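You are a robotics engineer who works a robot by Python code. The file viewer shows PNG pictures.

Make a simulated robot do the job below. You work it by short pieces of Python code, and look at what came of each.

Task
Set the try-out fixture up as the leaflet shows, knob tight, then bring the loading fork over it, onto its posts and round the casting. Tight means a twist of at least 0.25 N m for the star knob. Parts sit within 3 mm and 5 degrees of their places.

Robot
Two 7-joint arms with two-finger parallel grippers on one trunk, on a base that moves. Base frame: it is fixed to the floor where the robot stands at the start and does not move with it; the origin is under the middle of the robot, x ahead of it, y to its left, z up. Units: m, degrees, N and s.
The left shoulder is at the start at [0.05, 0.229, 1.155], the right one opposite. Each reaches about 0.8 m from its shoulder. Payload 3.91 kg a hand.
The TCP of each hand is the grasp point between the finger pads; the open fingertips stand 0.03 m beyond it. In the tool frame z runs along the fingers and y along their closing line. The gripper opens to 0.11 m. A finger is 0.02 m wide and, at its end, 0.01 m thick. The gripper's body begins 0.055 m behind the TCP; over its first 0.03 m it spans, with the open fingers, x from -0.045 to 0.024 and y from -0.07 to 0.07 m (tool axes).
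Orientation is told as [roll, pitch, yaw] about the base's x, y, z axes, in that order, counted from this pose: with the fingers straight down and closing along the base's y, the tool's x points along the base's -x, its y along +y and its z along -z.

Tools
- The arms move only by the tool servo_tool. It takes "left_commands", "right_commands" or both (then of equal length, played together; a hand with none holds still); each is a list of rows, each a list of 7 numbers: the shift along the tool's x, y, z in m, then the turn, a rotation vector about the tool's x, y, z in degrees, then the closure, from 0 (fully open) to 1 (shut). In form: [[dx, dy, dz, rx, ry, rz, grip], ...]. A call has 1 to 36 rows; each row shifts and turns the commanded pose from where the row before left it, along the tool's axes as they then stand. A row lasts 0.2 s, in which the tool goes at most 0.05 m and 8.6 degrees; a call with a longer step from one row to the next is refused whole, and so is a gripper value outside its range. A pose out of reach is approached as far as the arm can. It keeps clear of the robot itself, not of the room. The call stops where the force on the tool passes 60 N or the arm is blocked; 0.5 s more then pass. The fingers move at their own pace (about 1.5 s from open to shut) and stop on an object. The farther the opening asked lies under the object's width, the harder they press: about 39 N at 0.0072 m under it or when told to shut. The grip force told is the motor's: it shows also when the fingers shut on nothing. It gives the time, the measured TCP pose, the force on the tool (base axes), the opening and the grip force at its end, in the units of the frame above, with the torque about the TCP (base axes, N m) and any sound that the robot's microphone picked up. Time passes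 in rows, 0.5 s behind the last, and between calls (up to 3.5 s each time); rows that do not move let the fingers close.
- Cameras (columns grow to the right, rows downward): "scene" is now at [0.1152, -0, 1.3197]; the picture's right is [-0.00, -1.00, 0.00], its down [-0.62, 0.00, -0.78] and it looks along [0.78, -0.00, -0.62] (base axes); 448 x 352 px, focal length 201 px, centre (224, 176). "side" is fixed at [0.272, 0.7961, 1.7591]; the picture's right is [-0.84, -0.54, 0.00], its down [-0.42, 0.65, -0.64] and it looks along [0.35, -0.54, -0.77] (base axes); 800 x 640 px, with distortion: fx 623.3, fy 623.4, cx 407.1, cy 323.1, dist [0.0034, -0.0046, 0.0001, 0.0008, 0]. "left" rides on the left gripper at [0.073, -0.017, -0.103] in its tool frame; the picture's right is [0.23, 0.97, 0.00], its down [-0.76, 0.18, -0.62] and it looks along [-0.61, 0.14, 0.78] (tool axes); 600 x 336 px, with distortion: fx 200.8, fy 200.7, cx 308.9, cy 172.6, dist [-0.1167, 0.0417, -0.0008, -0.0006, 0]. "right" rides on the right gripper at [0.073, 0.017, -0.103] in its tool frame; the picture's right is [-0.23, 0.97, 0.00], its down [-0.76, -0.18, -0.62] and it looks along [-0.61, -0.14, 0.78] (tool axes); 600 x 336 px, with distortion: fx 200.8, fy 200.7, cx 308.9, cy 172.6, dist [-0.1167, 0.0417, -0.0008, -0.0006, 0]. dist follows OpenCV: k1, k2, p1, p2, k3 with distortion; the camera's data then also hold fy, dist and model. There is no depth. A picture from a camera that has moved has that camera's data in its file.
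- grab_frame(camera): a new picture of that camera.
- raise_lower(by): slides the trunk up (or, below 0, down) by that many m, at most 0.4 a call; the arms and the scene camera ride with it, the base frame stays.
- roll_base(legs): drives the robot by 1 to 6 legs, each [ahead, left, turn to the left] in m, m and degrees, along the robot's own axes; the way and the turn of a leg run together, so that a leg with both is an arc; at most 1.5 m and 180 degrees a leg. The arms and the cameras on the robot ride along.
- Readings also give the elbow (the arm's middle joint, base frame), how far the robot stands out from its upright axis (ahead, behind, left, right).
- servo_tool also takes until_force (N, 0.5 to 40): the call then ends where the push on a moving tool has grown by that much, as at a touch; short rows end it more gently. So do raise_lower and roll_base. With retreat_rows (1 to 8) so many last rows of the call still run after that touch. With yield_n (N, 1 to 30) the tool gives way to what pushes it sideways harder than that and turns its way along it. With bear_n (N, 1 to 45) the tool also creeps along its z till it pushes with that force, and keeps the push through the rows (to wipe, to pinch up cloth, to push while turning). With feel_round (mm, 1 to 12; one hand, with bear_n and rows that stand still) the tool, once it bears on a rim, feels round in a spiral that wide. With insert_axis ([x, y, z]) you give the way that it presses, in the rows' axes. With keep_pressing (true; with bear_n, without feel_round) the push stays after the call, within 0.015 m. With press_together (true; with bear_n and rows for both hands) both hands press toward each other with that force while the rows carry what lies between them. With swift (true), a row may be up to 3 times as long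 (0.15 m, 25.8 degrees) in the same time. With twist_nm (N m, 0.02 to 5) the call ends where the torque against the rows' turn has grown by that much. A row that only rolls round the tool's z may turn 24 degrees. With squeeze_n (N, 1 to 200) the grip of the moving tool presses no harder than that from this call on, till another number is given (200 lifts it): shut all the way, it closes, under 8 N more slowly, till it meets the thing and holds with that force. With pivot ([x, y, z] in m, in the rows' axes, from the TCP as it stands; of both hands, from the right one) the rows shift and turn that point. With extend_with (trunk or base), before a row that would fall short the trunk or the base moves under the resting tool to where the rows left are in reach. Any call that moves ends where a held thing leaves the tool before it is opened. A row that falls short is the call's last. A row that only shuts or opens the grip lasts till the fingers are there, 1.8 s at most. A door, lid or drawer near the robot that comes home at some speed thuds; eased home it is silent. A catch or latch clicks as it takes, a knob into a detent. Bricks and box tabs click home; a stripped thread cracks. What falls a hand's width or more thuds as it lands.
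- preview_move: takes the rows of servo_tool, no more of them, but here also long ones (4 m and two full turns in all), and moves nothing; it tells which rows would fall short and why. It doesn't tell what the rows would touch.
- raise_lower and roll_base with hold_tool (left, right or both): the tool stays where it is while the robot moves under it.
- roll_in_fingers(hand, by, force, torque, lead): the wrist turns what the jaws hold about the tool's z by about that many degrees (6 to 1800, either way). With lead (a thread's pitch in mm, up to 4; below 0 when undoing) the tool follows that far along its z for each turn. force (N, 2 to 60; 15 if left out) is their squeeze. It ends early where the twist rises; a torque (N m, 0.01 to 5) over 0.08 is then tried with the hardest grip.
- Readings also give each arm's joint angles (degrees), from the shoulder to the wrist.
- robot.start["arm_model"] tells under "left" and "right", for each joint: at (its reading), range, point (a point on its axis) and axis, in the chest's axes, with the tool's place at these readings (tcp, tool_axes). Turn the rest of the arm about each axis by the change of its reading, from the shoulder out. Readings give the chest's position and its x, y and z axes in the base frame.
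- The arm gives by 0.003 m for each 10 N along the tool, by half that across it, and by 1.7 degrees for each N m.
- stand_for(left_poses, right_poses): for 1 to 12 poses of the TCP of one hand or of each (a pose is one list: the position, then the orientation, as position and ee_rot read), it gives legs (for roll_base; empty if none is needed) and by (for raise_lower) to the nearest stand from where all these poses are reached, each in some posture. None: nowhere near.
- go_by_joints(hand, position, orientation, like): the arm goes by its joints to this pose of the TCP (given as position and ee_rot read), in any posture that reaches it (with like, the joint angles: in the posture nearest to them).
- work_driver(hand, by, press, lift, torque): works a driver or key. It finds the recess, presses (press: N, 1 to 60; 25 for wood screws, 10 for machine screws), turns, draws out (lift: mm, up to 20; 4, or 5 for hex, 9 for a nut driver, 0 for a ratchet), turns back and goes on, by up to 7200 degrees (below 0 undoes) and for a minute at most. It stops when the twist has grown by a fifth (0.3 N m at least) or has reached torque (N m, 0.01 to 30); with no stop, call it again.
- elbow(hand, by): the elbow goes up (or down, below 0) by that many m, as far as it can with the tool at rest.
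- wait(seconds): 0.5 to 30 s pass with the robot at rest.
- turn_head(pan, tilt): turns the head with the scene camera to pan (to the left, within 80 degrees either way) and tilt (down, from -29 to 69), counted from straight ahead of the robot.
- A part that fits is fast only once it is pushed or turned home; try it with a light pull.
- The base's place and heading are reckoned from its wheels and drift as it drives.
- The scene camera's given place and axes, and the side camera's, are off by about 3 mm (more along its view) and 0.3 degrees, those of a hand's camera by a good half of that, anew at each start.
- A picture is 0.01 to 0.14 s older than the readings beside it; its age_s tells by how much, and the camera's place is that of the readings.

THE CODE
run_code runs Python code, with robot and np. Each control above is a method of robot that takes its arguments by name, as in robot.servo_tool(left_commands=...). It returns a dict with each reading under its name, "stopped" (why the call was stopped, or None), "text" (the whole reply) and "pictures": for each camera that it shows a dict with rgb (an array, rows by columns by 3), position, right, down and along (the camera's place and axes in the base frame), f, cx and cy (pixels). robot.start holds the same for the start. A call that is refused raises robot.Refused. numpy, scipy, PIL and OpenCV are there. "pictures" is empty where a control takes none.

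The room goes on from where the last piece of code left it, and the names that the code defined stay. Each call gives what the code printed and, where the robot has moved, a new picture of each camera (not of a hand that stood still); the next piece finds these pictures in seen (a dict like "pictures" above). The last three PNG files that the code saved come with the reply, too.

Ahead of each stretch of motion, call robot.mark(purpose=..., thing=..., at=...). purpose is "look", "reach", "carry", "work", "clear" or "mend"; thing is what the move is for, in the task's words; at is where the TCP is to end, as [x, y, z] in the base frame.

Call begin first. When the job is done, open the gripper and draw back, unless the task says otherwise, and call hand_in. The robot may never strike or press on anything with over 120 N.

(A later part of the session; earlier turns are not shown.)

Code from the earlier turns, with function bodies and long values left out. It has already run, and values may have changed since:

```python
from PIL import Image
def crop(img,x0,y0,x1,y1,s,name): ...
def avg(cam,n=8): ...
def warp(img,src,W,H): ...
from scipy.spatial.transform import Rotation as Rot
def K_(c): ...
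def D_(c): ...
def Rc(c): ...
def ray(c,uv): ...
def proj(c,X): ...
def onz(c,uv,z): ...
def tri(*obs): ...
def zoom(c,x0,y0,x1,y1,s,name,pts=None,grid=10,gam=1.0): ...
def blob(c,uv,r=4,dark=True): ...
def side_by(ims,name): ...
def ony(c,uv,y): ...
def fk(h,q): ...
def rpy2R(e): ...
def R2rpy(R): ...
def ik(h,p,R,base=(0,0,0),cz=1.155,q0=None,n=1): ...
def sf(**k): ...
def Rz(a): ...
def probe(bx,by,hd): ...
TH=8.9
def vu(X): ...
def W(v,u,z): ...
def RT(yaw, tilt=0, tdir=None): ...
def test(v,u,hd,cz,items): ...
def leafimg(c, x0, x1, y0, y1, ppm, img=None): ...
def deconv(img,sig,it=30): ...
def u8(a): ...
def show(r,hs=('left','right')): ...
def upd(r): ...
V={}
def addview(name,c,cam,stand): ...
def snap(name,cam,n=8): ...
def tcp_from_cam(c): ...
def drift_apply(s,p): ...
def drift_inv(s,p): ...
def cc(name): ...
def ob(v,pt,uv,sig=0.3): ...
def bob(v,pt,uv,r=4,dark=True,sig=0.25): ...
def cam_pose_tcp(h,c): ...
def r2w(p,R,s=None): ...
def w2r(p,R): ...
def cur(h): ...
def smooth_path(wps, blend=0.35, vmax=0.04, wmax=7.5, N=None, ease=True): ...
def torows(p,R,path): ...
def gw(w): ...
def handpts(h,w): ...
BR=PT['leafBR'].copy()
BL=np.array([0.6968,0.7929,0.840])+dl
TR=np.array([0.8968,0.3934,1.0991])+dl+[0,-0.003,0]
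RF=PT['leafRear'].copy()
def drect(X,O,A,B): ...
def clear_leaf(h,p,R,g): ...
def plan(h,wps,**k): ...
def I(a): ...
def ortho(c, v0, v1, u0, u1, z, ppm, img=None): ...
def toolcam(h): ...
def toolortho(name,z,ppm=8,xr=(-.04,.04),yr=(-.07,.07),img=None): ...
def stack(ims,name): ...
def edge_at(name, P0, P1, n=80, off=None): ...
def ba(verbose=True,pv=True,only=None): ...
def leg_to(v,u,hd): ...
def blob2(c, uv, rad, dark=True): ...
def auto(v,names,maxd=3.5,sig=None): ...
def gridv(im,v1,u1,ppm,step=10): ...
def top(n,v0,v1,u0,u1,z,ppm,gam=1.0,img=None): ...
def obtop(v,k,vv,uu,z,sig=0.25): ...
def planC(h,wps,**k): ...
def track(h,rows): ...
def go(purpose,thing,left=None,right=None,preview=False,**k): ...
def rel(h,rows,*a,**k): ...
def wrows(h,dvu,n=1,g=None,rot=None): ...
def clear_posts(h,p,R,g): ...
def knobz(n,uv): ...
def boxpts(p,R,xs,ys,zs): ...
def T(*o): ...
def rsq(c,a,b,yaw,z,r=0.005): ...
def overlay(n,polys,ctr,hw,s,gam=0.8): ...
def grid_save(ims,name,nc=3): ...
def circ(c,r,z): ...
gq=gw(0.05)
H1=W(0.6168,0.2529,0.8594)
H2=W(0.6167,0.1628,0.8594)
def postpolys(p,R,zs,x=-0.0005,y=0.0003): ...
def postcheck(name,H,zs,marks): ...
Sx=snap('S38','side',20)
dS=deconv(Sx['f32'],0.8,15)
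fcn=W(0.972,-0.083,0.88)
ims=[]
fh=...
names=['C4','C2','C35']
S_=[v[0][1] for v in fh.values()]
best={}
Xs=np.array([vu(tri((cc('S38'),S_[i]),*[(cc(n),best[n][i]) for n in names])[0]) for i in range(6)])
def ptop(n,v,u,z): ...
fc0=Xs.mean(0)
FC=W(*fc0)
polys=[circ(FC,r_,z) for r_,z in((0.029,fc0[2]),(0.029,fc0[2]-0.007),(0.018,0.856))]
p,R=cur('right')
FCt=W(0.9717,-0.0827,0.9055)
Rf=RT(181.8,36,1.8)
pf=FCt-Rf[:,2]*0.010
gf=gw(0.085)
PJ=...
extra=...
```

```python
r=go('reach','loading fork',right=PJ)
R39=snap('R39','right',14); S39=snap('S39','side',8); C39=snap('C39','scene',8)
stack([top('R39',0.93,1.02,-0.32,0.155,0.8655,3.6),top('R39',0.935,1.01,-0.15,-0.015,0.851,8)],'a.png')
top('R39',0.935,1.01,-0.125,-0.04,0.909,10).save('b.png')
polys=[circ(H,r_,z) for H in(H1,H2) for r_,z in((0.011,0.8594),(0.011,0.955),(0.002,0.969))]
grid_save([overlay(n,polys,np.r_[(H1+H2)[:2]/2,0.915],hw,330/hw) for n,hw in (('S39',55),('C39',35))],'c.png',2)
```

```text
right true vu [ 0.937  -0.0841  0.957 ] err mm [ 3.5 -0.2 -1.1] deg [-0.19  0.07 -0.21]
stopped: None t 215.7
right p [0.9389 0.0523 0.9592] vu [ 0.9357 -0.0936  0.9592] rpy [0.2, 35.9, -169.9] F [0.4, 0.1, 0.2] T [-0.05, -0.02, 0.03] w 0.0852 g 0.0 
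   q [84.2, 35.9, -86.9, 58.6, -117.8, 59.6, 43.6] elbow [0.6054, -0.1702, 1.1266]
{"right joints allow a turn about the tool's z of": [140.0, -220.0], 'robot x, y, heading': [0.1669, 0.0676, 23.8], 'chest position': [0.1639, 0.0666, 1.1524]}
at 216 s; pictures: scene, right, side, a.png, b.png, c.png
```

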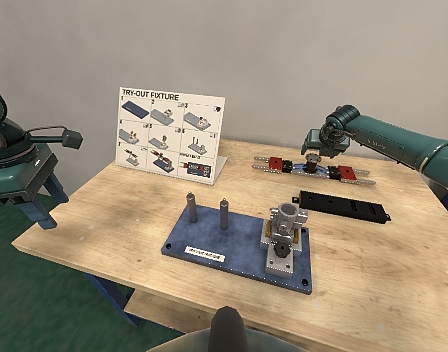

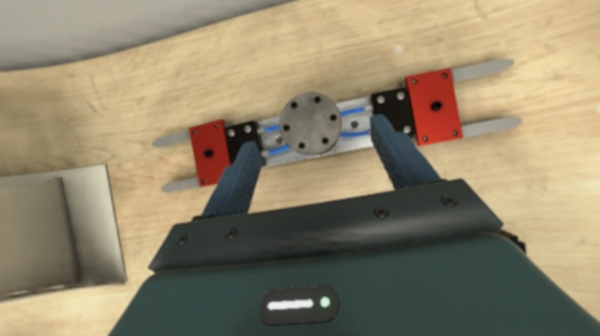

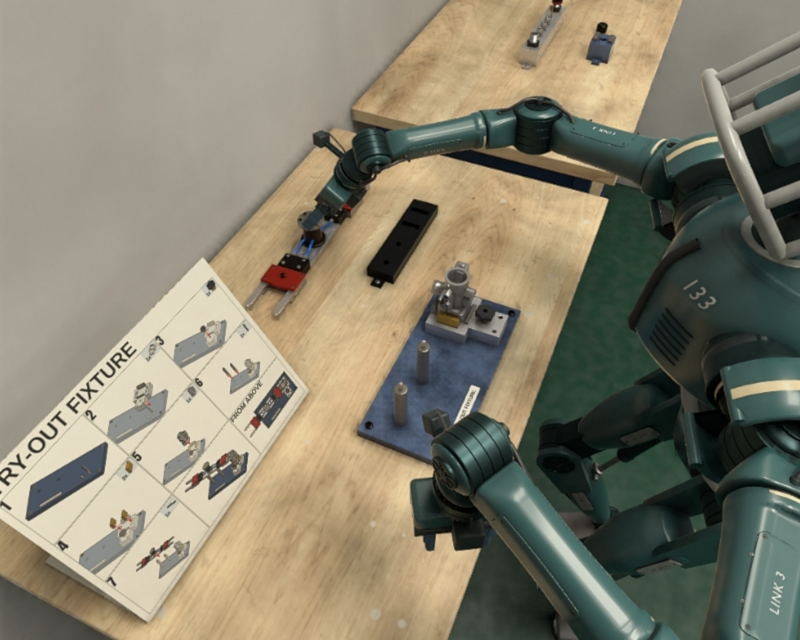

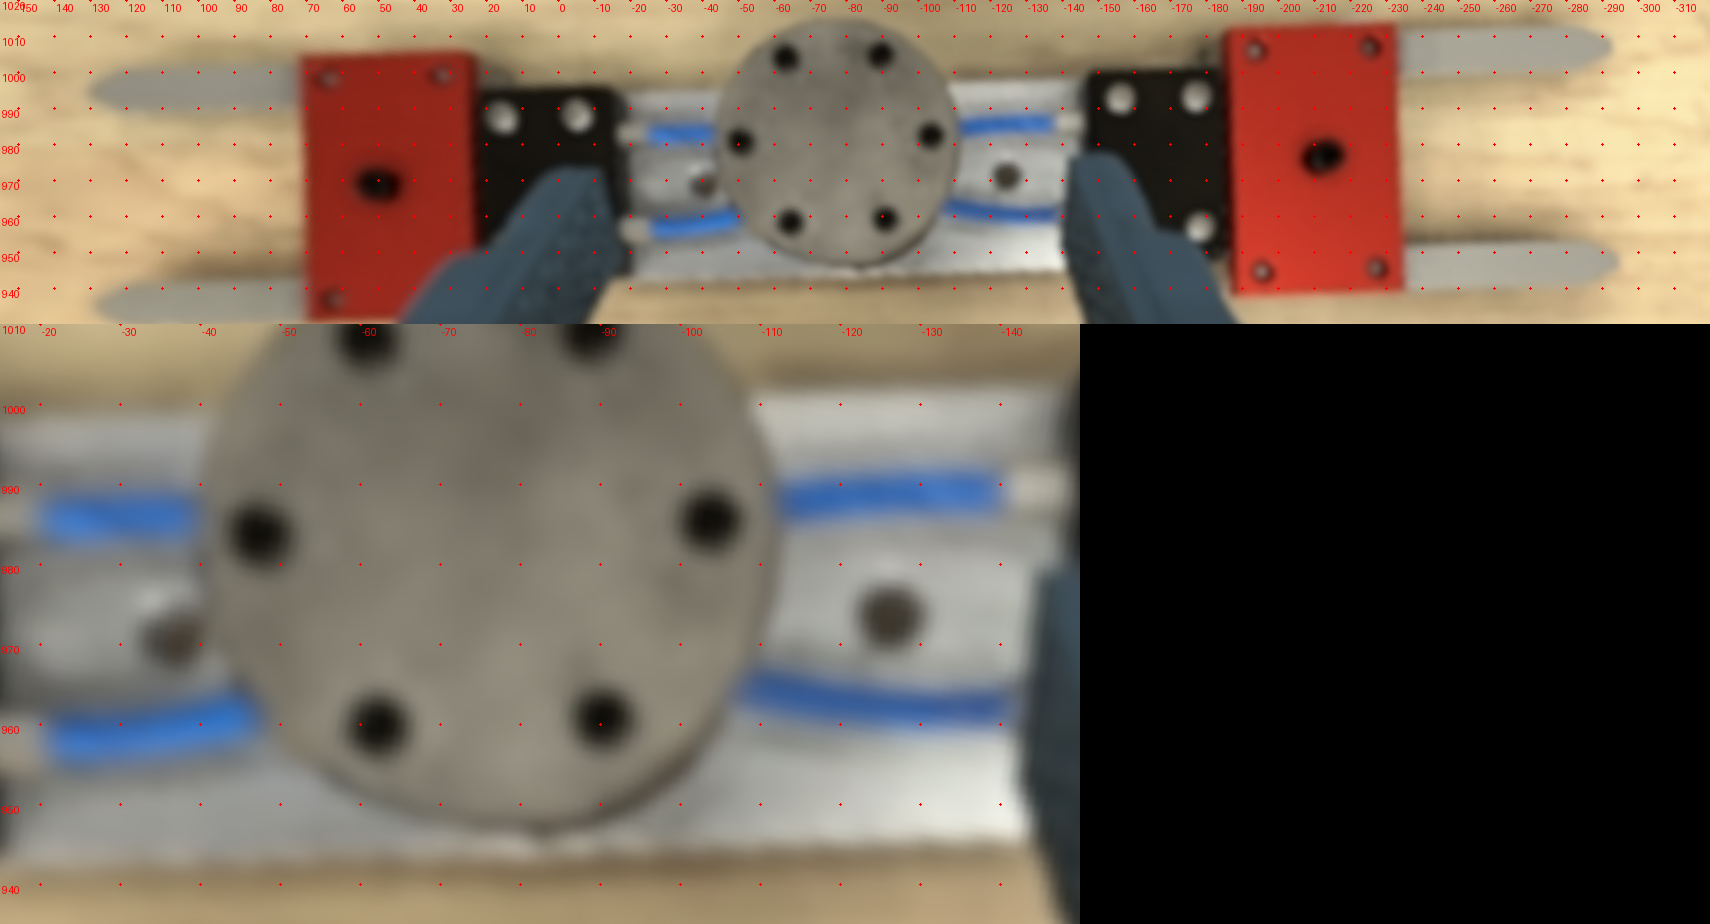

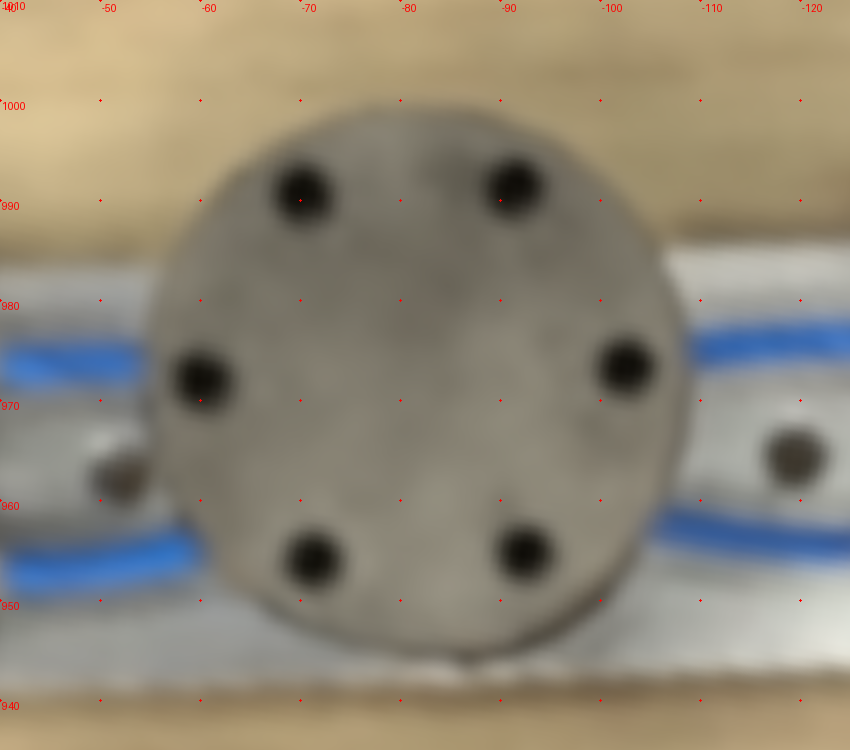

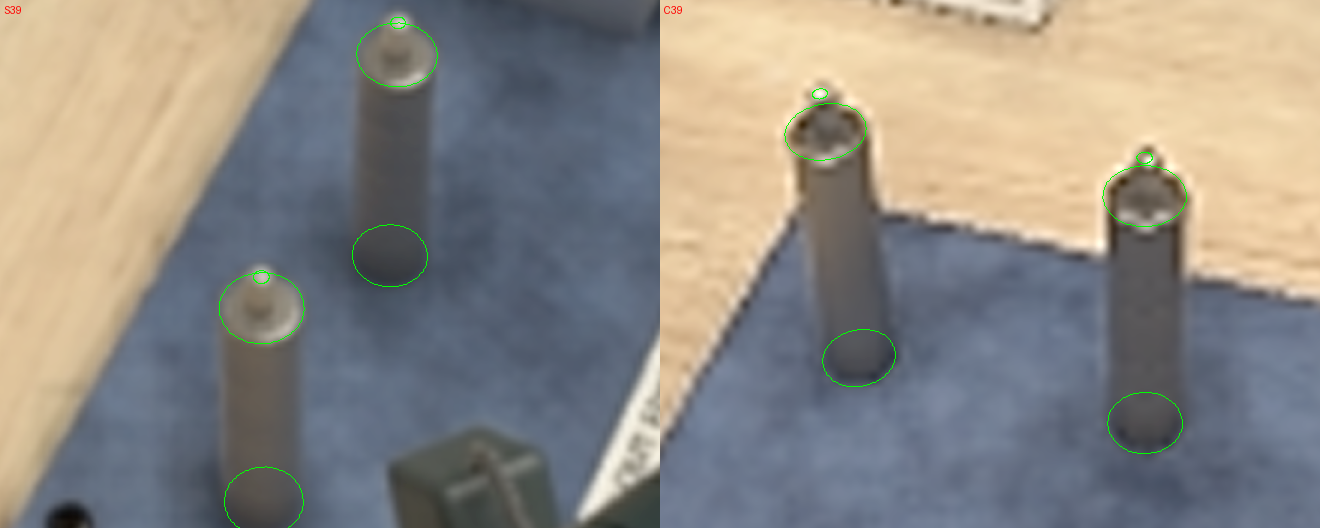

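```python
import inspect
p,R=cur('right'); print(vu(p), R)
print(Rf, FCt, vu(FCt), pf, vu(pf))
```

```text
[ 0.937  -0.0841  0.957 ] [[ 0.7959  0.182   0.5774]
 [ 0.1493 -0.9833  0.1042]
 [ 0.5867  0.0032 -0.8098]]
[[ 0.795   0.1857  0.5776]
 [ 0.1502 -0.9826  0.1091]
 [ 0.5878  0.     -0.809 ]] [0.9728 0.0686 0.9055] [ 0.9717 -0.0827  0.9055] [0.967  0.0675 0.9136] [ 0.9658 -0.0829  0.9136]
at 216 s; pictures: none, as the robot has not moved
```

```python
c=snap('R40','right'); 
from PIL import Image
im=Image.fromarray(np.clip(cc('R40')['rgb'],0,255).astype(np.uint8)).resize((1500,840),Image.LANCZOS); im.save('a.png')
t=top('R40',0.90,1.05,-0.17,0.0,0.909,6); t.save('b.png')
s=snap('SD40','side'); Image.fromarray(np.clip(cc('SD40')['rgb'],0,255).astype(np.uint8)).resize((1400,1120),Image.LANCZOS).save('c.png')
```

```text
at 216 s; pictures: a.png, b.png, c.png
```

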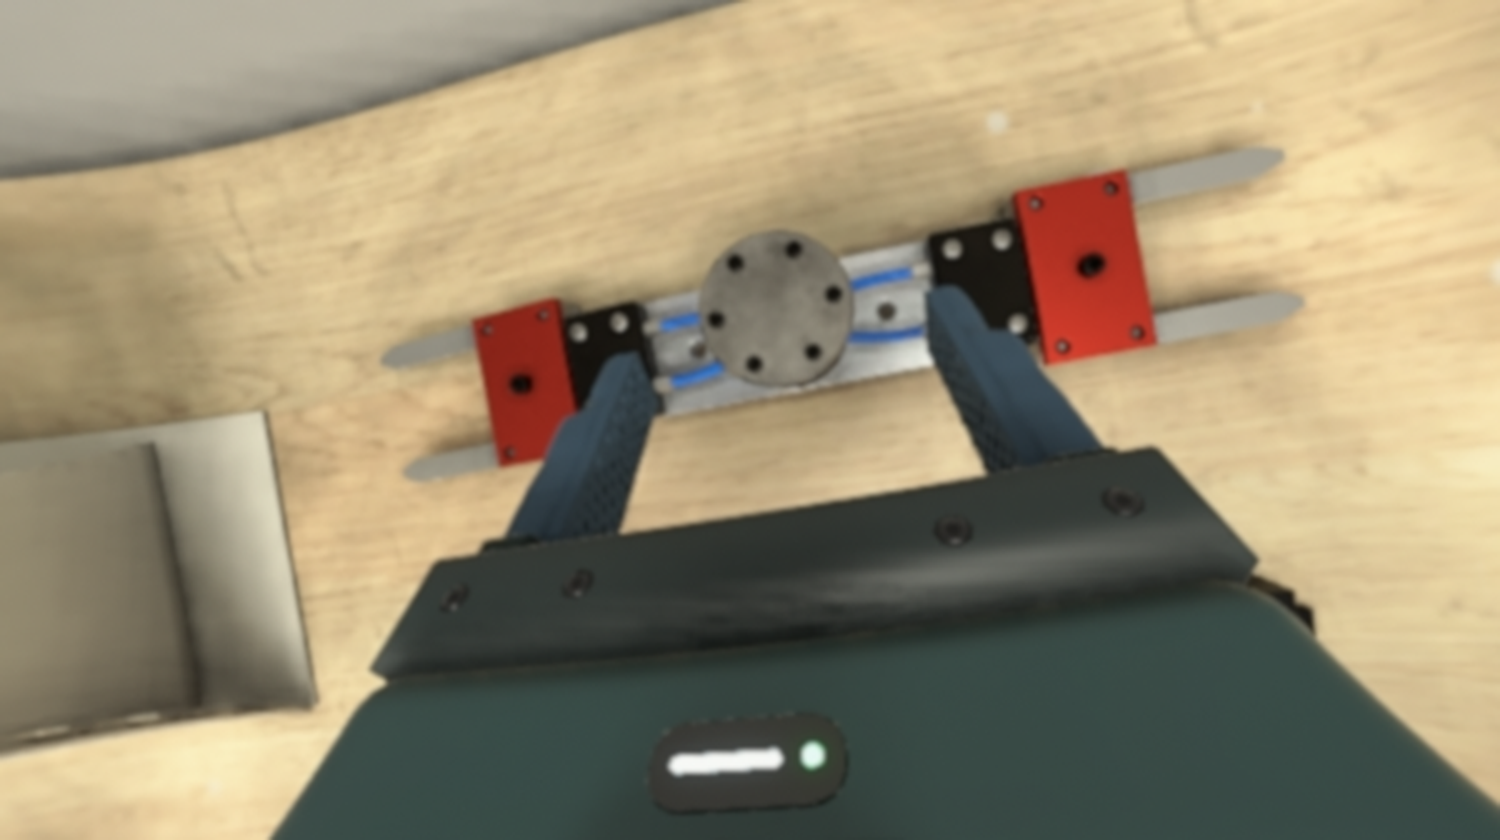

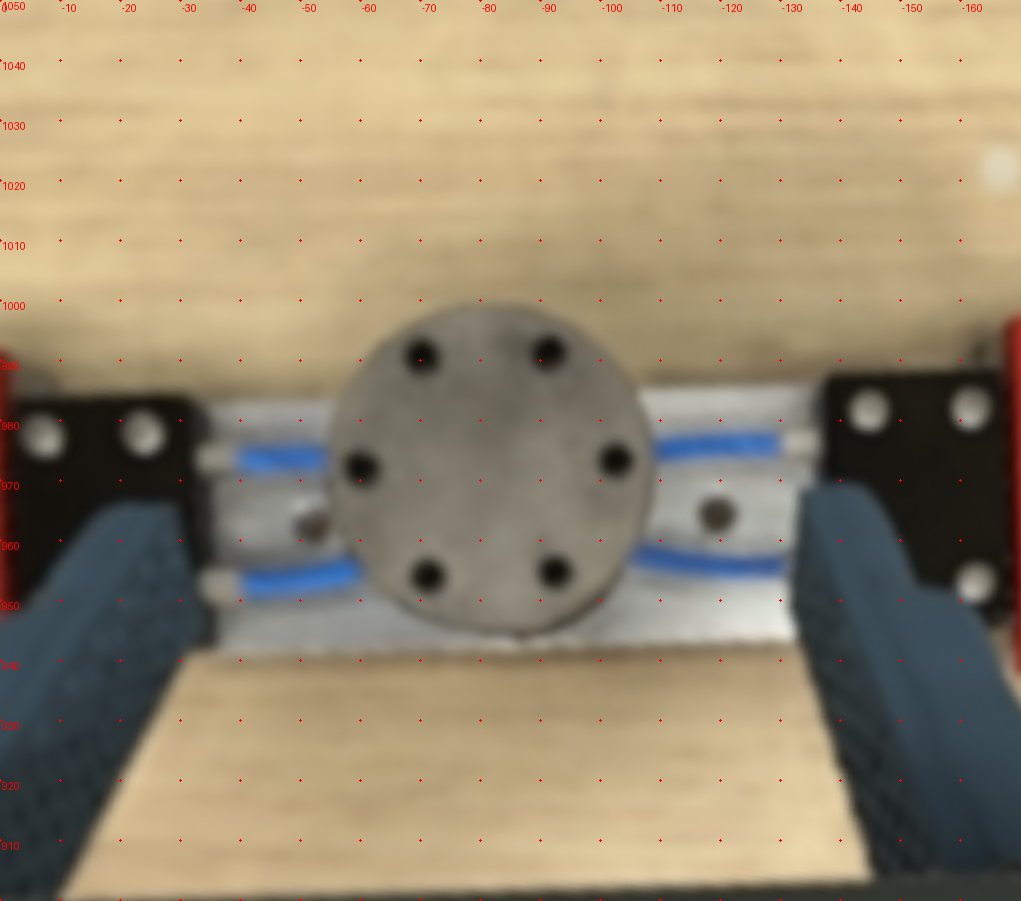

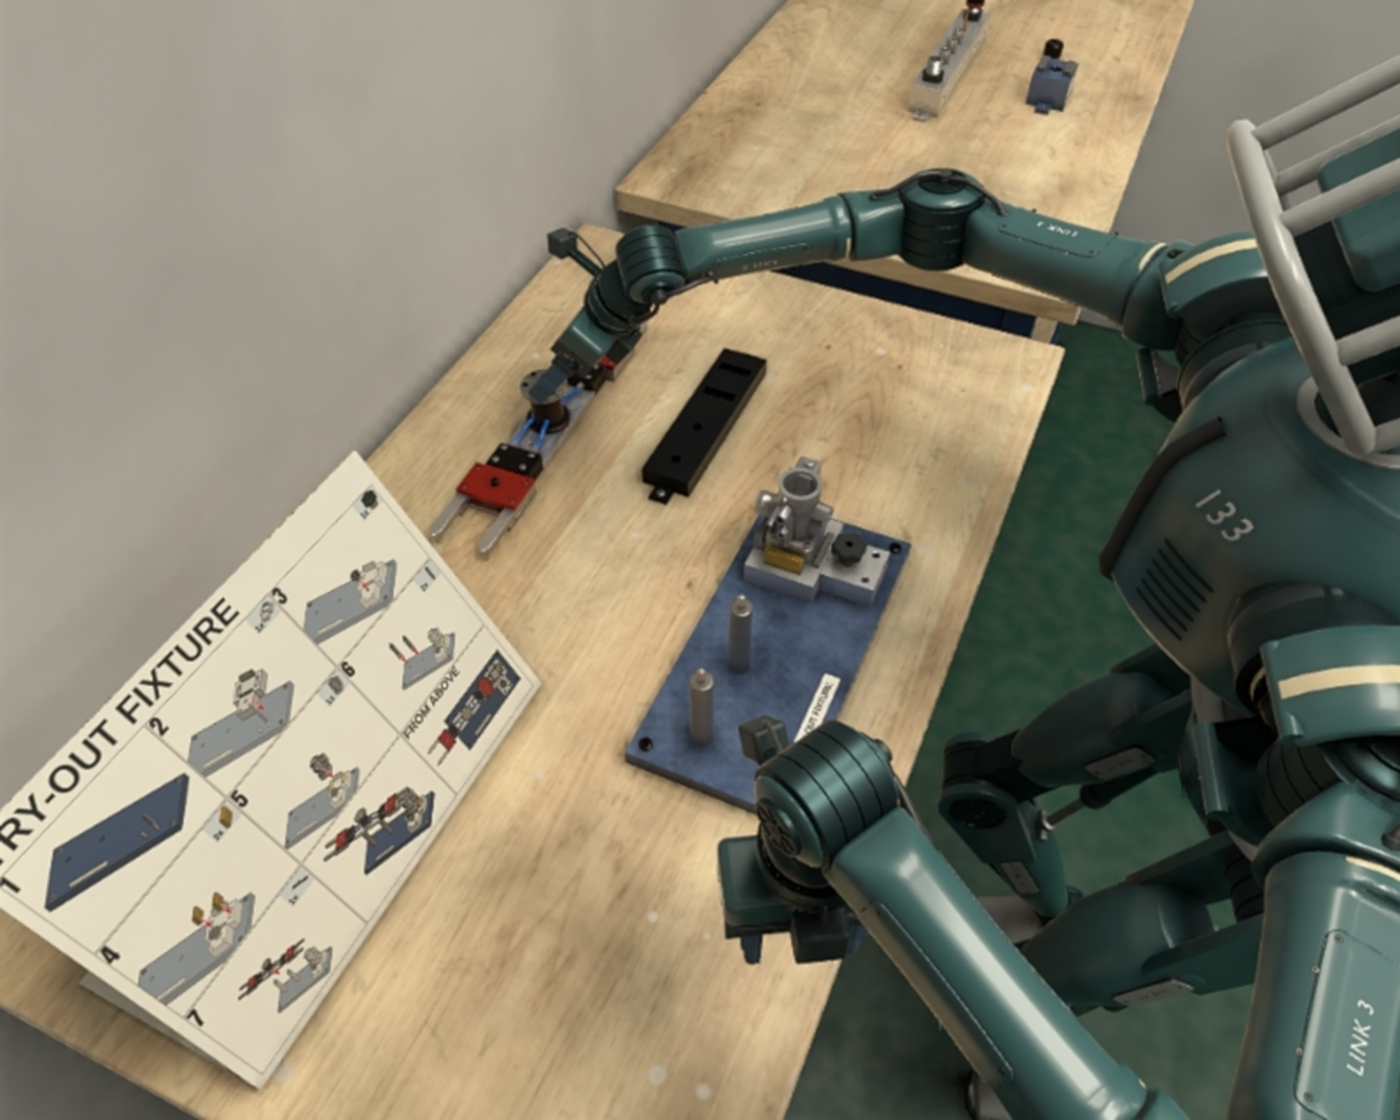

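```python
FCt=W(0.9721,-0.0820,0.9055); pf=FCt-Rf[:,2]*0.010
pl=plan('right',[(pf,Rf,gw(0.072))],vmax=0.018)
print(len(pl[1])); print(np.round(pl[1],4))
```

```text
5
[[-0.0002 -0.0002  0.0062  0.0328  0.0094 -0.0076  0.2413]
 [-0.0004 -0.0003  0.0124  0.0656  0.0187 -0.0153  0.2694]
 [-0.0006 -0.0004  0.0178  0.0937  0.0267 -0.0218  0.3096]
 [-0.0004 -0.0002  0.0106  0.0557  0.0159 -0.013   0.3335]
 [-0.0002 -0.0001  0.0053  0.0279  0.008  -0.0065  0.3455]]
at 216 s; pictures: none, as the robot has not moved
```

```python
r=go('reach','loading fork',right=pl)
snap('R41','right')
t=top('R41',0.92,1.03,-0.15,-0.01,0.909,7); t.save('b.png')
snap('SD41','side'); snap('S41','scene')
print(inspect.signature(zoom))
```

```text
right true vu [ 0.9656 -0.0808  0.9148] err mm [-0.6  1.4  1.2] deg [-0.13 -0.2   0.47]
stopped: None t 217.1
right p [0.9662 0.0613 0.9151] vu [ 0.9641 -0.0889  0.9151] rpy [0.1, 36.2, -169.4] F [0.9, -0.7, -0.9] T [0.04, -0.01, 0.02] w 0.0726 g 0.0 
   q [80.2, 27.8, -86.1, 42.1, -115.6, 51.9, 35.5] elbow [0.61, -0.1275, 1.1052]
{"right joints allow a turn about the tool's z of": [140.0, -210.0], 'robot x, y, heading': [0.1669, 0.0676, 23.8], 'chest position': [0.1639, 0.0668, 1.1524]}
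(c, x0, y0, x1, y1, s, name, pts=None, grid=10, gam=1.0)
at 217 s; pictures: scene, right, side, b.png
```

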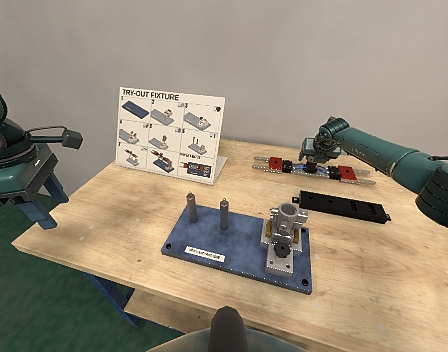

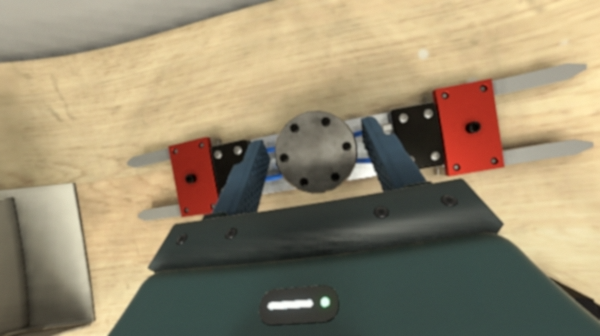

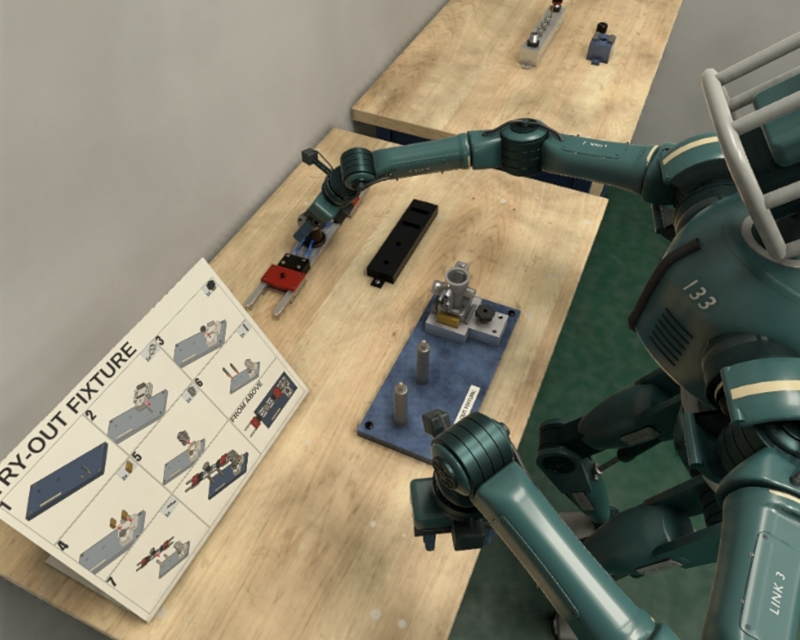

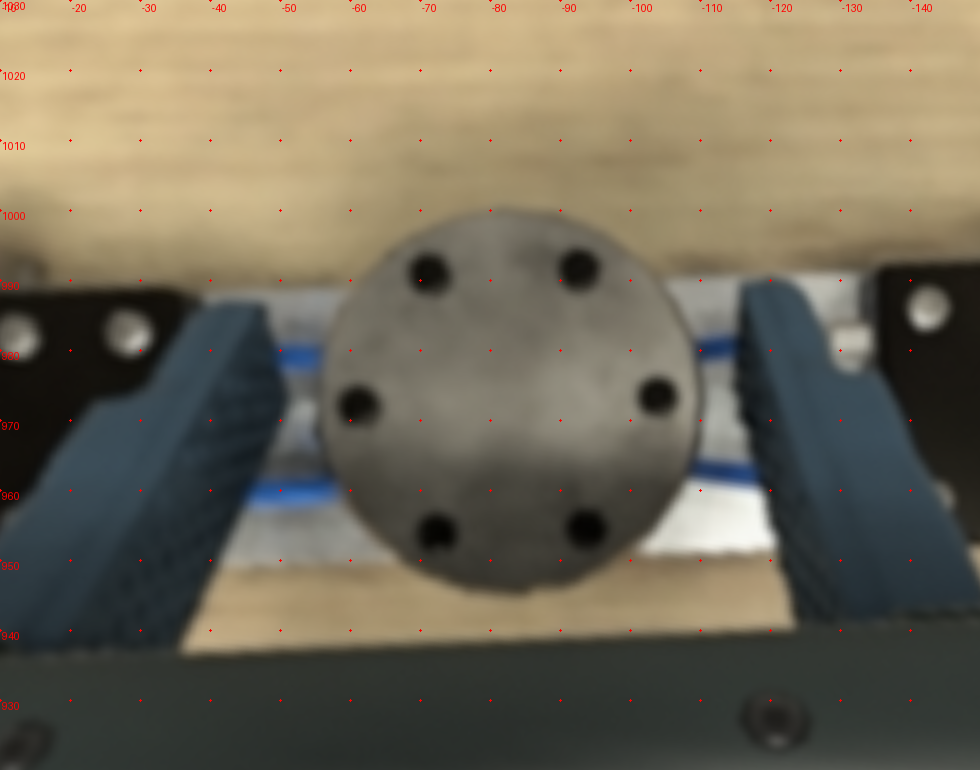

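```python
r=rel('right',[[0,0,0,0,0,0,1.0]],'reach','loading fork',squeeze_n=200)
snap('R42','right')
t=top('R42',0.92,1.03,-0.15,-0.01,0.909,7); t.save('b.png')
top('R42',0.90,1.05,-0.32,0.16,0.8655,3).save('a.png')
```

```text
right true vu [ 0.9647 -0.0821  0.9155] rpy rel [   0.04   36.27 -177.73]
stopped: None t 218.1
right p [0.9661 0.059  0.9144] vu [ 0.9636 -0.0912  0.9144] rpy [0.1, 36.2, -169.4] F [1.9, -1.2, 0.2] T [0.01, 0.0, -0.01] w 0.0555 g 38.9 
   q [80.2, 28.0, -86.1, 42.2, -115.6, 51.9, 35.5] elbow [0.6086, -0.1259, 1.1064]
{"right joints allow a turn about the tool's z of": [140.0, -210.0], 'robot x, y, heading': [0.167, 0.0676, 23.8], 'chest position': [0.1639, 0.0664, 1.1524]}
at 218 s; pictures: scene, right, side, b.png, a.png
```

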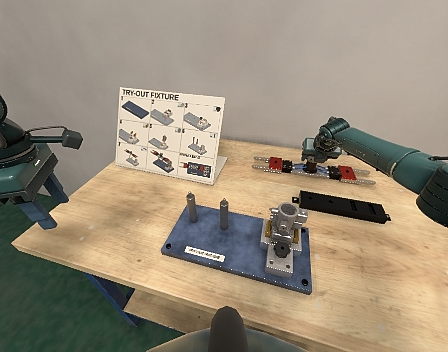

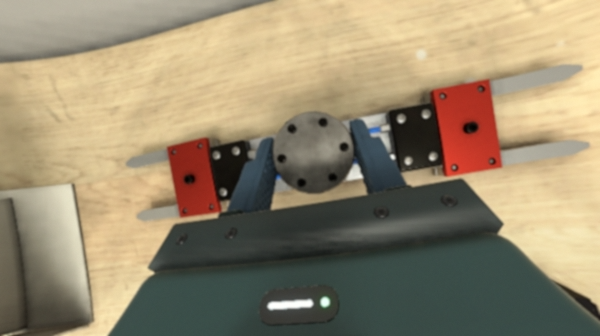

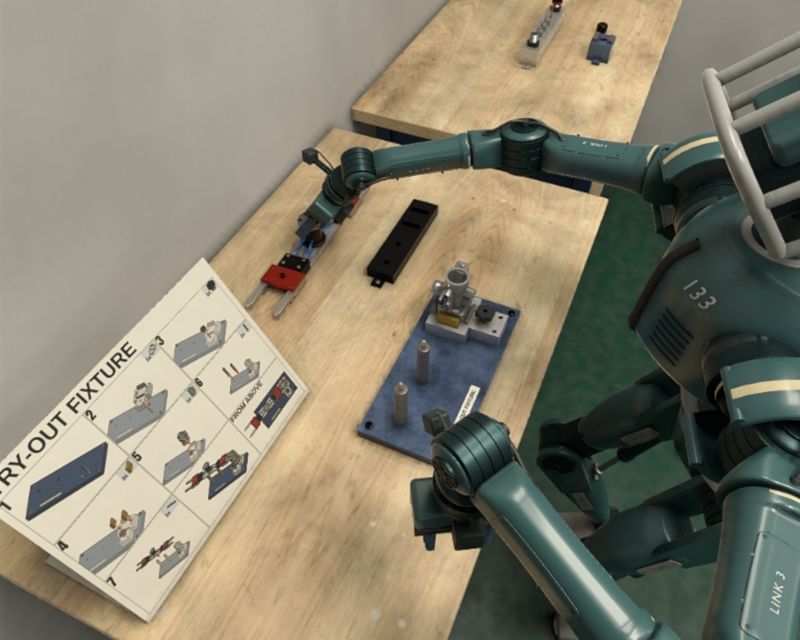

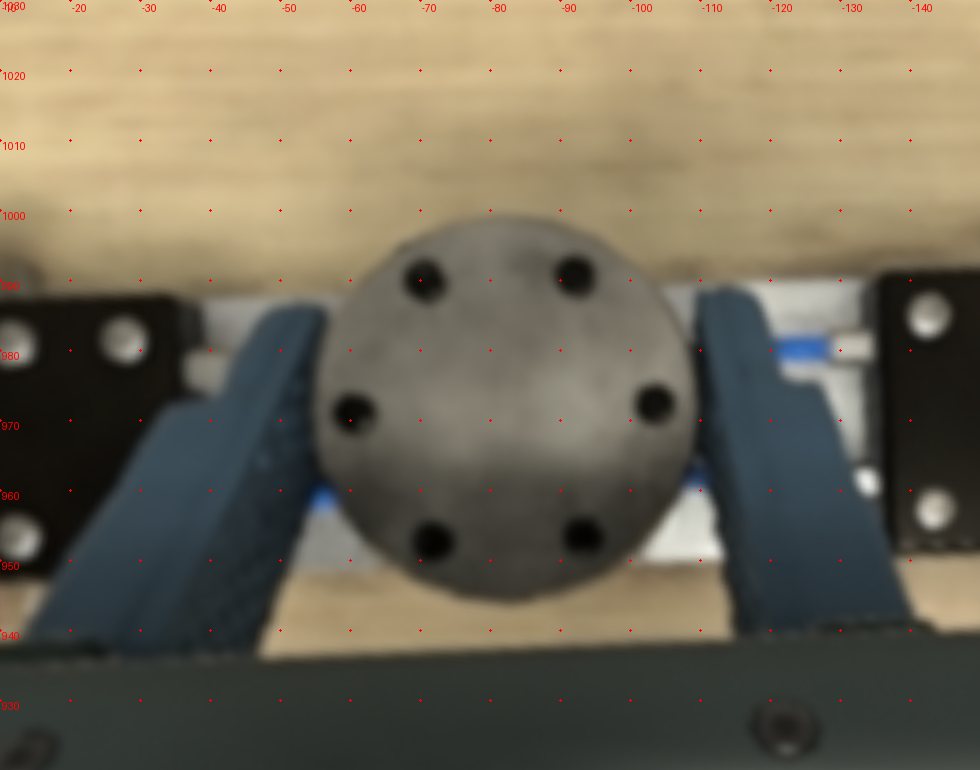

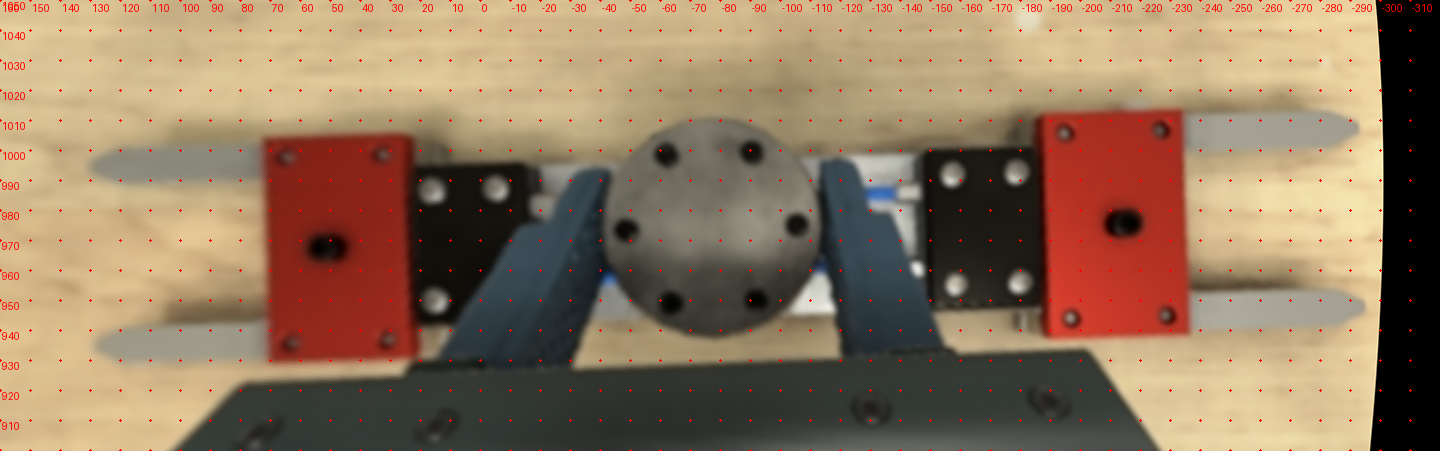

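```python
c=cc('R42')
FS=[(0.990,-0.0705),(0.9905,-0.092),(0.972,-0.1035),(0.9535,-0.093),(0.953,-0.0717),(0.971,-0.0605)]
RS=[(0.9975,0.0645),(0.9985,0.0325),(0.936,0.063),(0.9365,0.0305),(1.0055,-0.195),(1.0065,-0.227),(0.944,-0.197),(0.945,-0.229)]
for n in ('R40','R41','R42'):
    c=cc(n); out=[]
    for (v,u),z in [(a,0.909) for a in FS]+[(a,0.8655) for a in RS]:
        uv=proj(c,W(v,u,z)); out.append(np.ravel(uv))
    print(n,np.round(out,1).tolist())
```

```text
R40 [[294.0, 105.3], [317.8, 100.0], [334.2, 118.4], [325.6, 141.6], [301.8, 146.2], [286.4, 128.4], [194.1, 132.1], [216.8, 126.1], [203.3, 181.3], [226.6, 177.1], [415.1, 81.2], [445.4, 75.1], [426.0, 138.5], [456.0, 132.9]]
R41 [[293.0, 129.1], [324.5, 123.0], [345.9, 148.1], [333.9, 178.1], [302.7, 183.0], [282.9, 159.1], [174.0, 152.3], [200.4, 146.1], [185.0, 211.0], [212.0, 207.6], [444.5, 96.6], [482.9, 89.4], [455.9, 168.1], [493.7, 161.7]]
R42 [[291.2, 128.2], [322.4, 122.1], [343.7, 146.9], [331.8, 176.8], [300.8, 181.7], [281.1, 158.0], [173.6, 151.7], [199.8, 145.5], [184.5, 210.1], [211.4, 206.6], [442.5, 95.9], [480.8, 88.7], [454.1, 167.2], [491.7, 160.7]]
at 218 s; pictures: none, as the robot has not moved
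```

```python
from scipy.optimize import least_squares
def fork_obs(n,pts,rads):
    c=cc(n); o=[]
    for X,rd in zip(pts,rads):
        uv=proj(c,X); d=np.linalg.norm(X-c['position'])
        b=blob2(c,uv,rd*200/d)
        o.append(b if b is not None and np.linalg.norm(b-uv)<4 else np.array([np.nan,np.nan]))
    return np.array(o)
pts0=[W(v,u,0.909) for v,u in FS]+[W(v,u,0.8655) for v,u in RS]
rads=[0.003]*6+[0.002]*8
OB={n:fork_obs(n,pts0,rads) for n in ('R40','R41','R42')}
for n in OB: print(n,(OB[n]-proj(cc(n),pts0)).round(1).tolist())
def fmodel(q):
    rf,zf,a,b,w,zr=q
    P=[[rf*np.cos(t),rf*np.sin(t),zf] for t in np.radians([30,-30,-90,-150,150,90])]
    P+=[[w,b,zr],[w,a,zr],[-w,b,zr],[-w,a,zr],[w,-a,zr],[w,-b,zr],[-w,-a,zr],[-w,-b,zr]]
    return np.array(P)
def res(x,ns=('R40','R41','R42')):
    M=fmodel(x[:6]); r=[]
    for i,n in enumerate(ns):
        v,u,yaw=x[6:9]; d=x[9+3*i:12+3*i]
        P=(Rz(yaw)@M.T).T+[v,u,0.8394]+d
        e=proj(cc(n),(Rz(TH)@P.T).T)-OB[n]; r+=list(np.nan_to_num(e).ravel()/0.25)+list(d/0.0008)
    return np.array(r)
x0=np.r_[0.021,0.0696,0.114,0.146,0.031,0.026,0.972,-0.082,1.8,np.zeros(9)]
s=least_squares(res,x0,x_scale=[1e-3]*8+[0.3]+[1e-3]*9,loss='soft_l1'); print((s.x[:8]*1000).round(1),s.x[8],(s.x[9:]*1000).round(1),np.sqrt(np.mean(s.fun**2))*0.25)
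FM=fmodel(s.x[:6]); FX=s.x.copy()
```

```text
R40 [[-0.3, -0.5], [-0.9, -0.7], [-1.3, -1.3], [-0.9, -1.3], [-0.6, -1.0], [-0.5, -1.0], [-1.0, -0.0], [-1.9, 0.4], [-0.9, -0.4], [nan, nan], [0.0, -1.2], [-0.6, -0.9], [-0.3, -0.1], [-0.1, -0.3]]
R41 [[0.9, -1.5], [0.6, -1.8], [0.2, -2.1], [0.9, -1.5], [0.8, -1.4], [0.6, -1.6], [-0.9, -0.1], [-1.1, -0.9], [-0.1, -0.5], [nan, nan], [2.1, -1.4], [1.7, -1.9], [2.0, -0.9], [1.8, -0.9]]
R42 [[0.2, 0.1], [0.1, -0.2], [0.1, -0.2], [0.6, 0.1], [0.3, 0.7], [-0.2, 0.1], [-1.8, 0.8], [-1.8, 0.7], [-0.9, 1.3], [-1.1, 1.1], [1.5, -1.2], [1.3, -0.9], [1.6, 0.6], [1.5, 0.3]]
[ 20.5  75.6 112.7 143.8  30.5  30.  971.5 -82.5] 1.8097373608342393 [-0.2  0.6 -0.1  0.7 -0.5 -0.1 -0.4 -0.1  0.2] 0.3218542547352863
at 218 s; pictures: none, as the robot has not moved
```

```python
def res2(x): return np.r_[res(x),(x[1]-0.069)/0.0003]
s=least_squares(res2,x0,x_scale=[1e-3]*8+[0.3]+[1e-3]*9); print((s.x[:8]*1000).round(1),s.x[8],(s.x[9:]*1000).round(1),np.sqrt(np.mean(s.fun**2))*0.25)
FM=fmodel(s.x[:6]); FX=s.x.copy()
def fork_pose(n,Pw,Rw,rads=rads):
    # refine fork pose (world; origin = beam underside centre; axes v,u,z) in view n
    c=cc(n)
    for it in range(2):
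        ob=fork_obs(n,list((Rw@FM.T).T+Pw),rads)
        def f(x):
            R2=Rot.from_rotvec(x[3:]).as_matrix()@Rw
            return np.nan_to_num(proj(c,(R2@FM.T).T+Pw+x[:3])-ob).ravel()
        q=least_squares(f,np.zeros(6),x_scale=1e-3,loss='soft_l1',f_scale=0.3)
        Pw=Pw+q.x[:3]; Rw=Rot.from_rotvec(q.x[3:]).as_matrix()@Rw
    print(n,'fork vu',(vu(Pw)*1000).round(1),'rot',np.degrees(Rot.from_matrix(Rz(-TH)@Rw).as_rotvec()).round(2),'rms',np.sqrt(np.mean(q.fun**2)).round(2),'n',int(np.isfinite(ob[:,0]).sum()))
    return Pw,Rw
def tcp_of(n):
    c=V[n]; return r2w(*cam_pose_tcp(c['cam'],c))
Pw,Rw=fork_pose('R42',W(FX[6],FX[7],0.8394),Rz(TH+FX[8]))
p42,R42=tcp_of('R42'); print(vu(p42))
Pin=R42.T@(Pw-p42); Rin=R42.T@Rw; print(Pin, Rin)
def tcp_for(Pw,Rw): 
    R=Rw@Rin.T; return Pw-R@Pin,R
# fork poses on the way
FD=W(0.61675,0.20785,0.955)
Rl=Rw.copy()
wp=[tcp_for(Pw+[0,0,0.06],Rl)+(1.0,0.9), tcp_for(W(0.77,-0.02,1.005),Rl@Rz(-1.2))+(1.0,0.9), tcp_for(W(0.6167,0.12,1.012),Rl@Rz(-1.8))+(1.0,0.5), tcp_for(W(0.61675,0.20785,1.0),Rl@Rz(-1.8))+(1.0,)]
for w in wp: print(vu(w[0]))
```

```text
[ 21.4  69.1 118.  150.6  31.9  21.1 972.2 -81.8] 1.853576403281432 [ 0.6  0.8 -1.1  0.2 -0.7  0.6 -0.9 -0.1  1.1] 0.31229537558596554
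R42 fork vu [971.  -81.8 840.7] rot [0.19 0.36 1.95] rms 0.24 n 14
[ 0.9647 -0.0821  0.9155]
[-0.0391 -0.0001  0.0641] [[ 0.8025  0.0066  0.5966]
 [ 0.0052 -1.      0.0041]
 [ 0.5966 -0.0002 -0.8025]]
[ 0.9647 -0.0821  0.9755]
[ 0.7636 -0.0202  1.0798]
[0.6103 0.1199 1.0868]
[0.6104 0.2078 1.0748]
at 218 s; pictures: none, as the robot has not moved
```

```python
Rlev=lambda yaw: Rz(TH+yaw)
Rw0=Rlev(1.9); Pw0=W(0.9712,-0.0818,0.8394+0.0008)
Pin=R42.T@(Pw0-p42); Rin=R42.T@Rw0
wp=[tcp_for(Pw0+[0,0,0.07],Rlev(1.9))+(1.0,0.75), tcp_for(W(0.74,-0.01,1.012),Rlev(0.7))+(1.0,0.75), tcp_for(W(0.61675,0.20785,0.998),Rlev(0))+(1.0,)]
pl=plan('right',wp,vmax=0.034)
box=np.array([[a,b,0] for a in (-0.04,0.04) for b in np.linspace(-0.225,0.225,31)])
for p,R,g in pl[0]:
    P=p+R@Pin; Rk=R@Rin; X=P+box@Rk.T
    dl=min(drect(X,BR,BL,TR),drect(X,RF,RF+BL-BR,TR))
    print((vu(P)*1000).round(0),'leaf',round(dl*1000),'hand-leaf',round(clear_leaf('right',p,R,0.5)[0]*1000))
go(None,None,right=pl,preview=True)
snap('L40','left'); Image.fromarray(np.clip(cc('L40')['rgb'],0,255).astype(np.uint8)).resize((1200,672),Image.LANCZOS).save('a.png')
print(vu(cc('L40')['position']))
```

```text
[971. -82. 852.] leaf 103 hand-leaf 256
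[970. -81. 874.] leaf 104 hand-leaf 256
[961. -79. 900.] leaf 100 hand-leaf 253
[943. -73. 920.] leaf 92 hand-leaf 249
[917. -65. 934.] leaf 84 hand-leaf 243
[888. -56. 946.] leaf 83 hand-leaf 239
[861. -45. 958.] leaf 77 hand-leaf 237
[835. -33. 968.] leaf 58 hand-leaf 237
[810. -19. 976.] leaf 49 hand-leaf 239
[785.  -3. 984.] leaf 53 hand-leaf 233
[762.  15. 990.] leaf 69 hand-leaf 227
[740.  34. 995.] leaf 89 hand-leaf 223
[720.  55. 999.] leaf 109 hand-leaf 221
[ 700.   77. 1001.] leaf 127 hand-leaf 219
[ 681.  101. 1003.] leaf 143 hand-leaf 220
[ 663.  127. 1003.] leaf 158 hand-leaf 222
[ 647.  154. 1001.] leaf 172 hand-leaf 226
[ 631.  183. 1000.] leaf 184 hand-leaf 233
[622. 199. 999.] leaf 192 hand-leaf 239
[617. 208. 998.] leaf 196 hand-leaf 242
20 rows: every row is in reach
[0.5017 0.4028 1.1459]
at 218 s; pictures: scene, side, a.png
```

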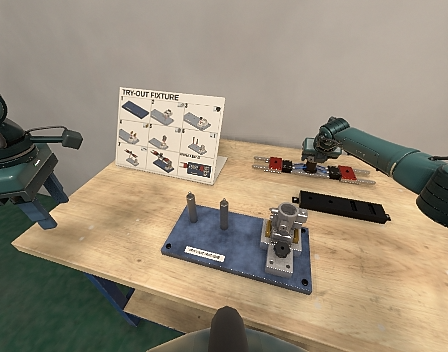

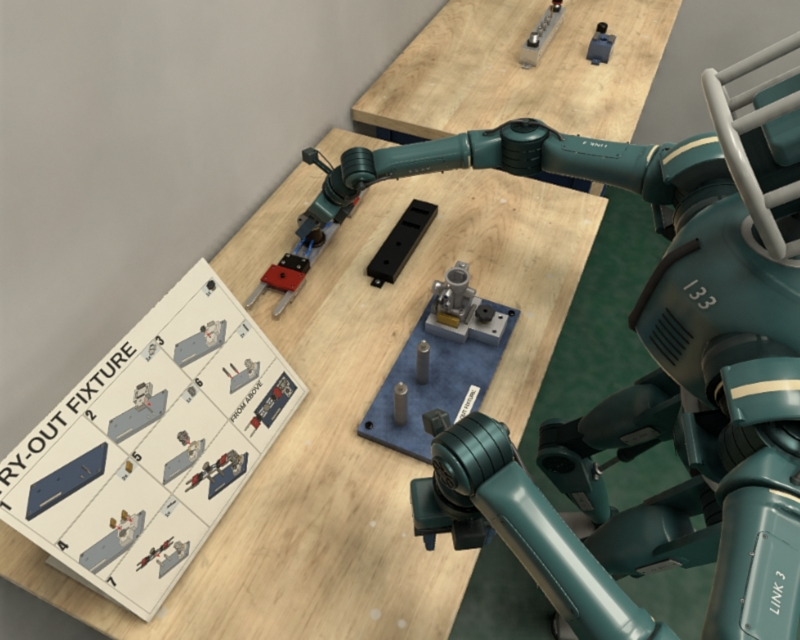

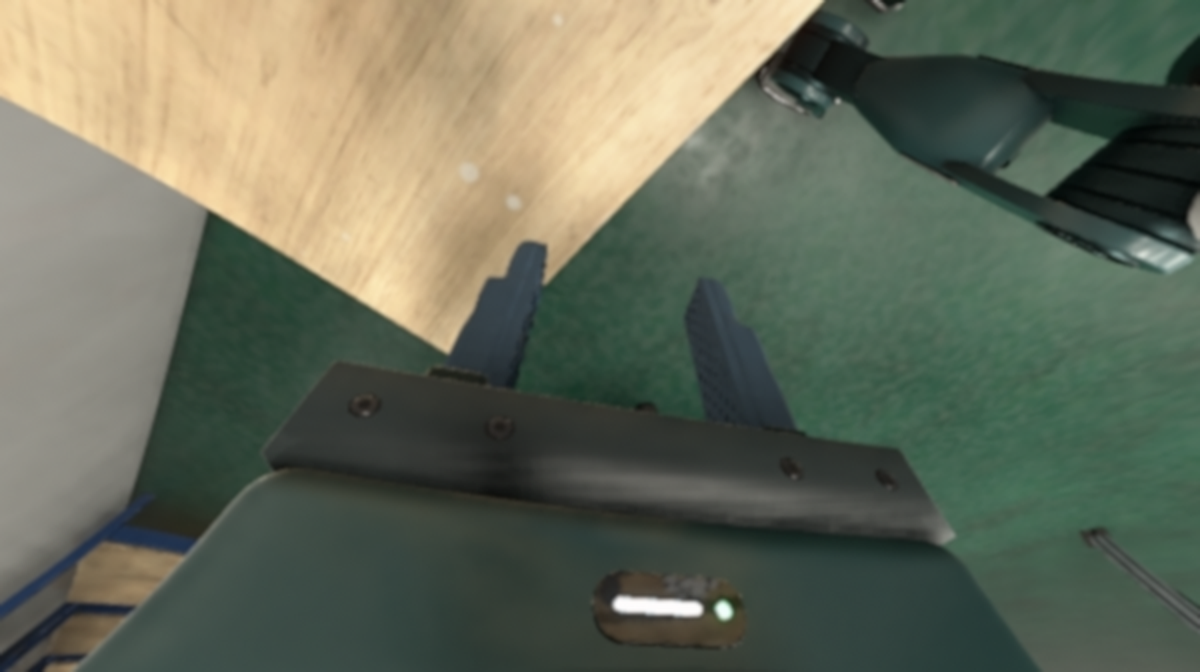

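```python
r=go('carry','loading fork',right=pl)
snap('R43','right'); snap('SD43','side'); snap('S43','scene')
p,R=tcp_of('R43'); Pw,Rw=fork_pose('R43',p+R@Pin,R@Rin)
print('in-hand shift mm',((R.T@(Pw-p)-Pin)*1000).round(1),np.degrees(vu(Rot.from_matrix(Rw@(R@Rin).T).as_rotvec())).round(2))
Image.fromarray(np.clip(cc('R43')['rgb'],0,255).astype(np.uint8)).resize((1500,840),Image.LANCZOS).save('a.png')
```

```text
right true vu [0.6127 0.2108 1.074 ] err mm [2.5 3.1 0.7] deg [-0.04  0.49  0.23]
stopped: None t 222.7
right p [0.5755 0.297  1.0746] vu [0.6145 0.2044 1.0746] rpy [0.0, 35.9, -171.0] F [0.6, -0.2, -18.4] T [-0.01, 0.12, -0.02] w 0.0555 g 38.7 
   q [101.4, 3.0, -88.0, 95.1, -113.2, 101.3, 103.3] elbow [0.5797, 0.0058, 1.2155]
{"right joints allow a turn about the tool's z of": [70.0, -280.0], 'robot x, y, heading': [0.167, 0.0676, 23.8], 'chest position': [0.165, 0.0665, 1.1555]}
R43 fork vu [619.3 210.9 999.1] rot [0.08 0.11 0.27] rms 0.3 n 14
in-hand shift mm [ 0.8  0.  -0. ] [ 0.13 -0.38  0.04]
at 223 s; pictures: scene, right, side, a.png
```

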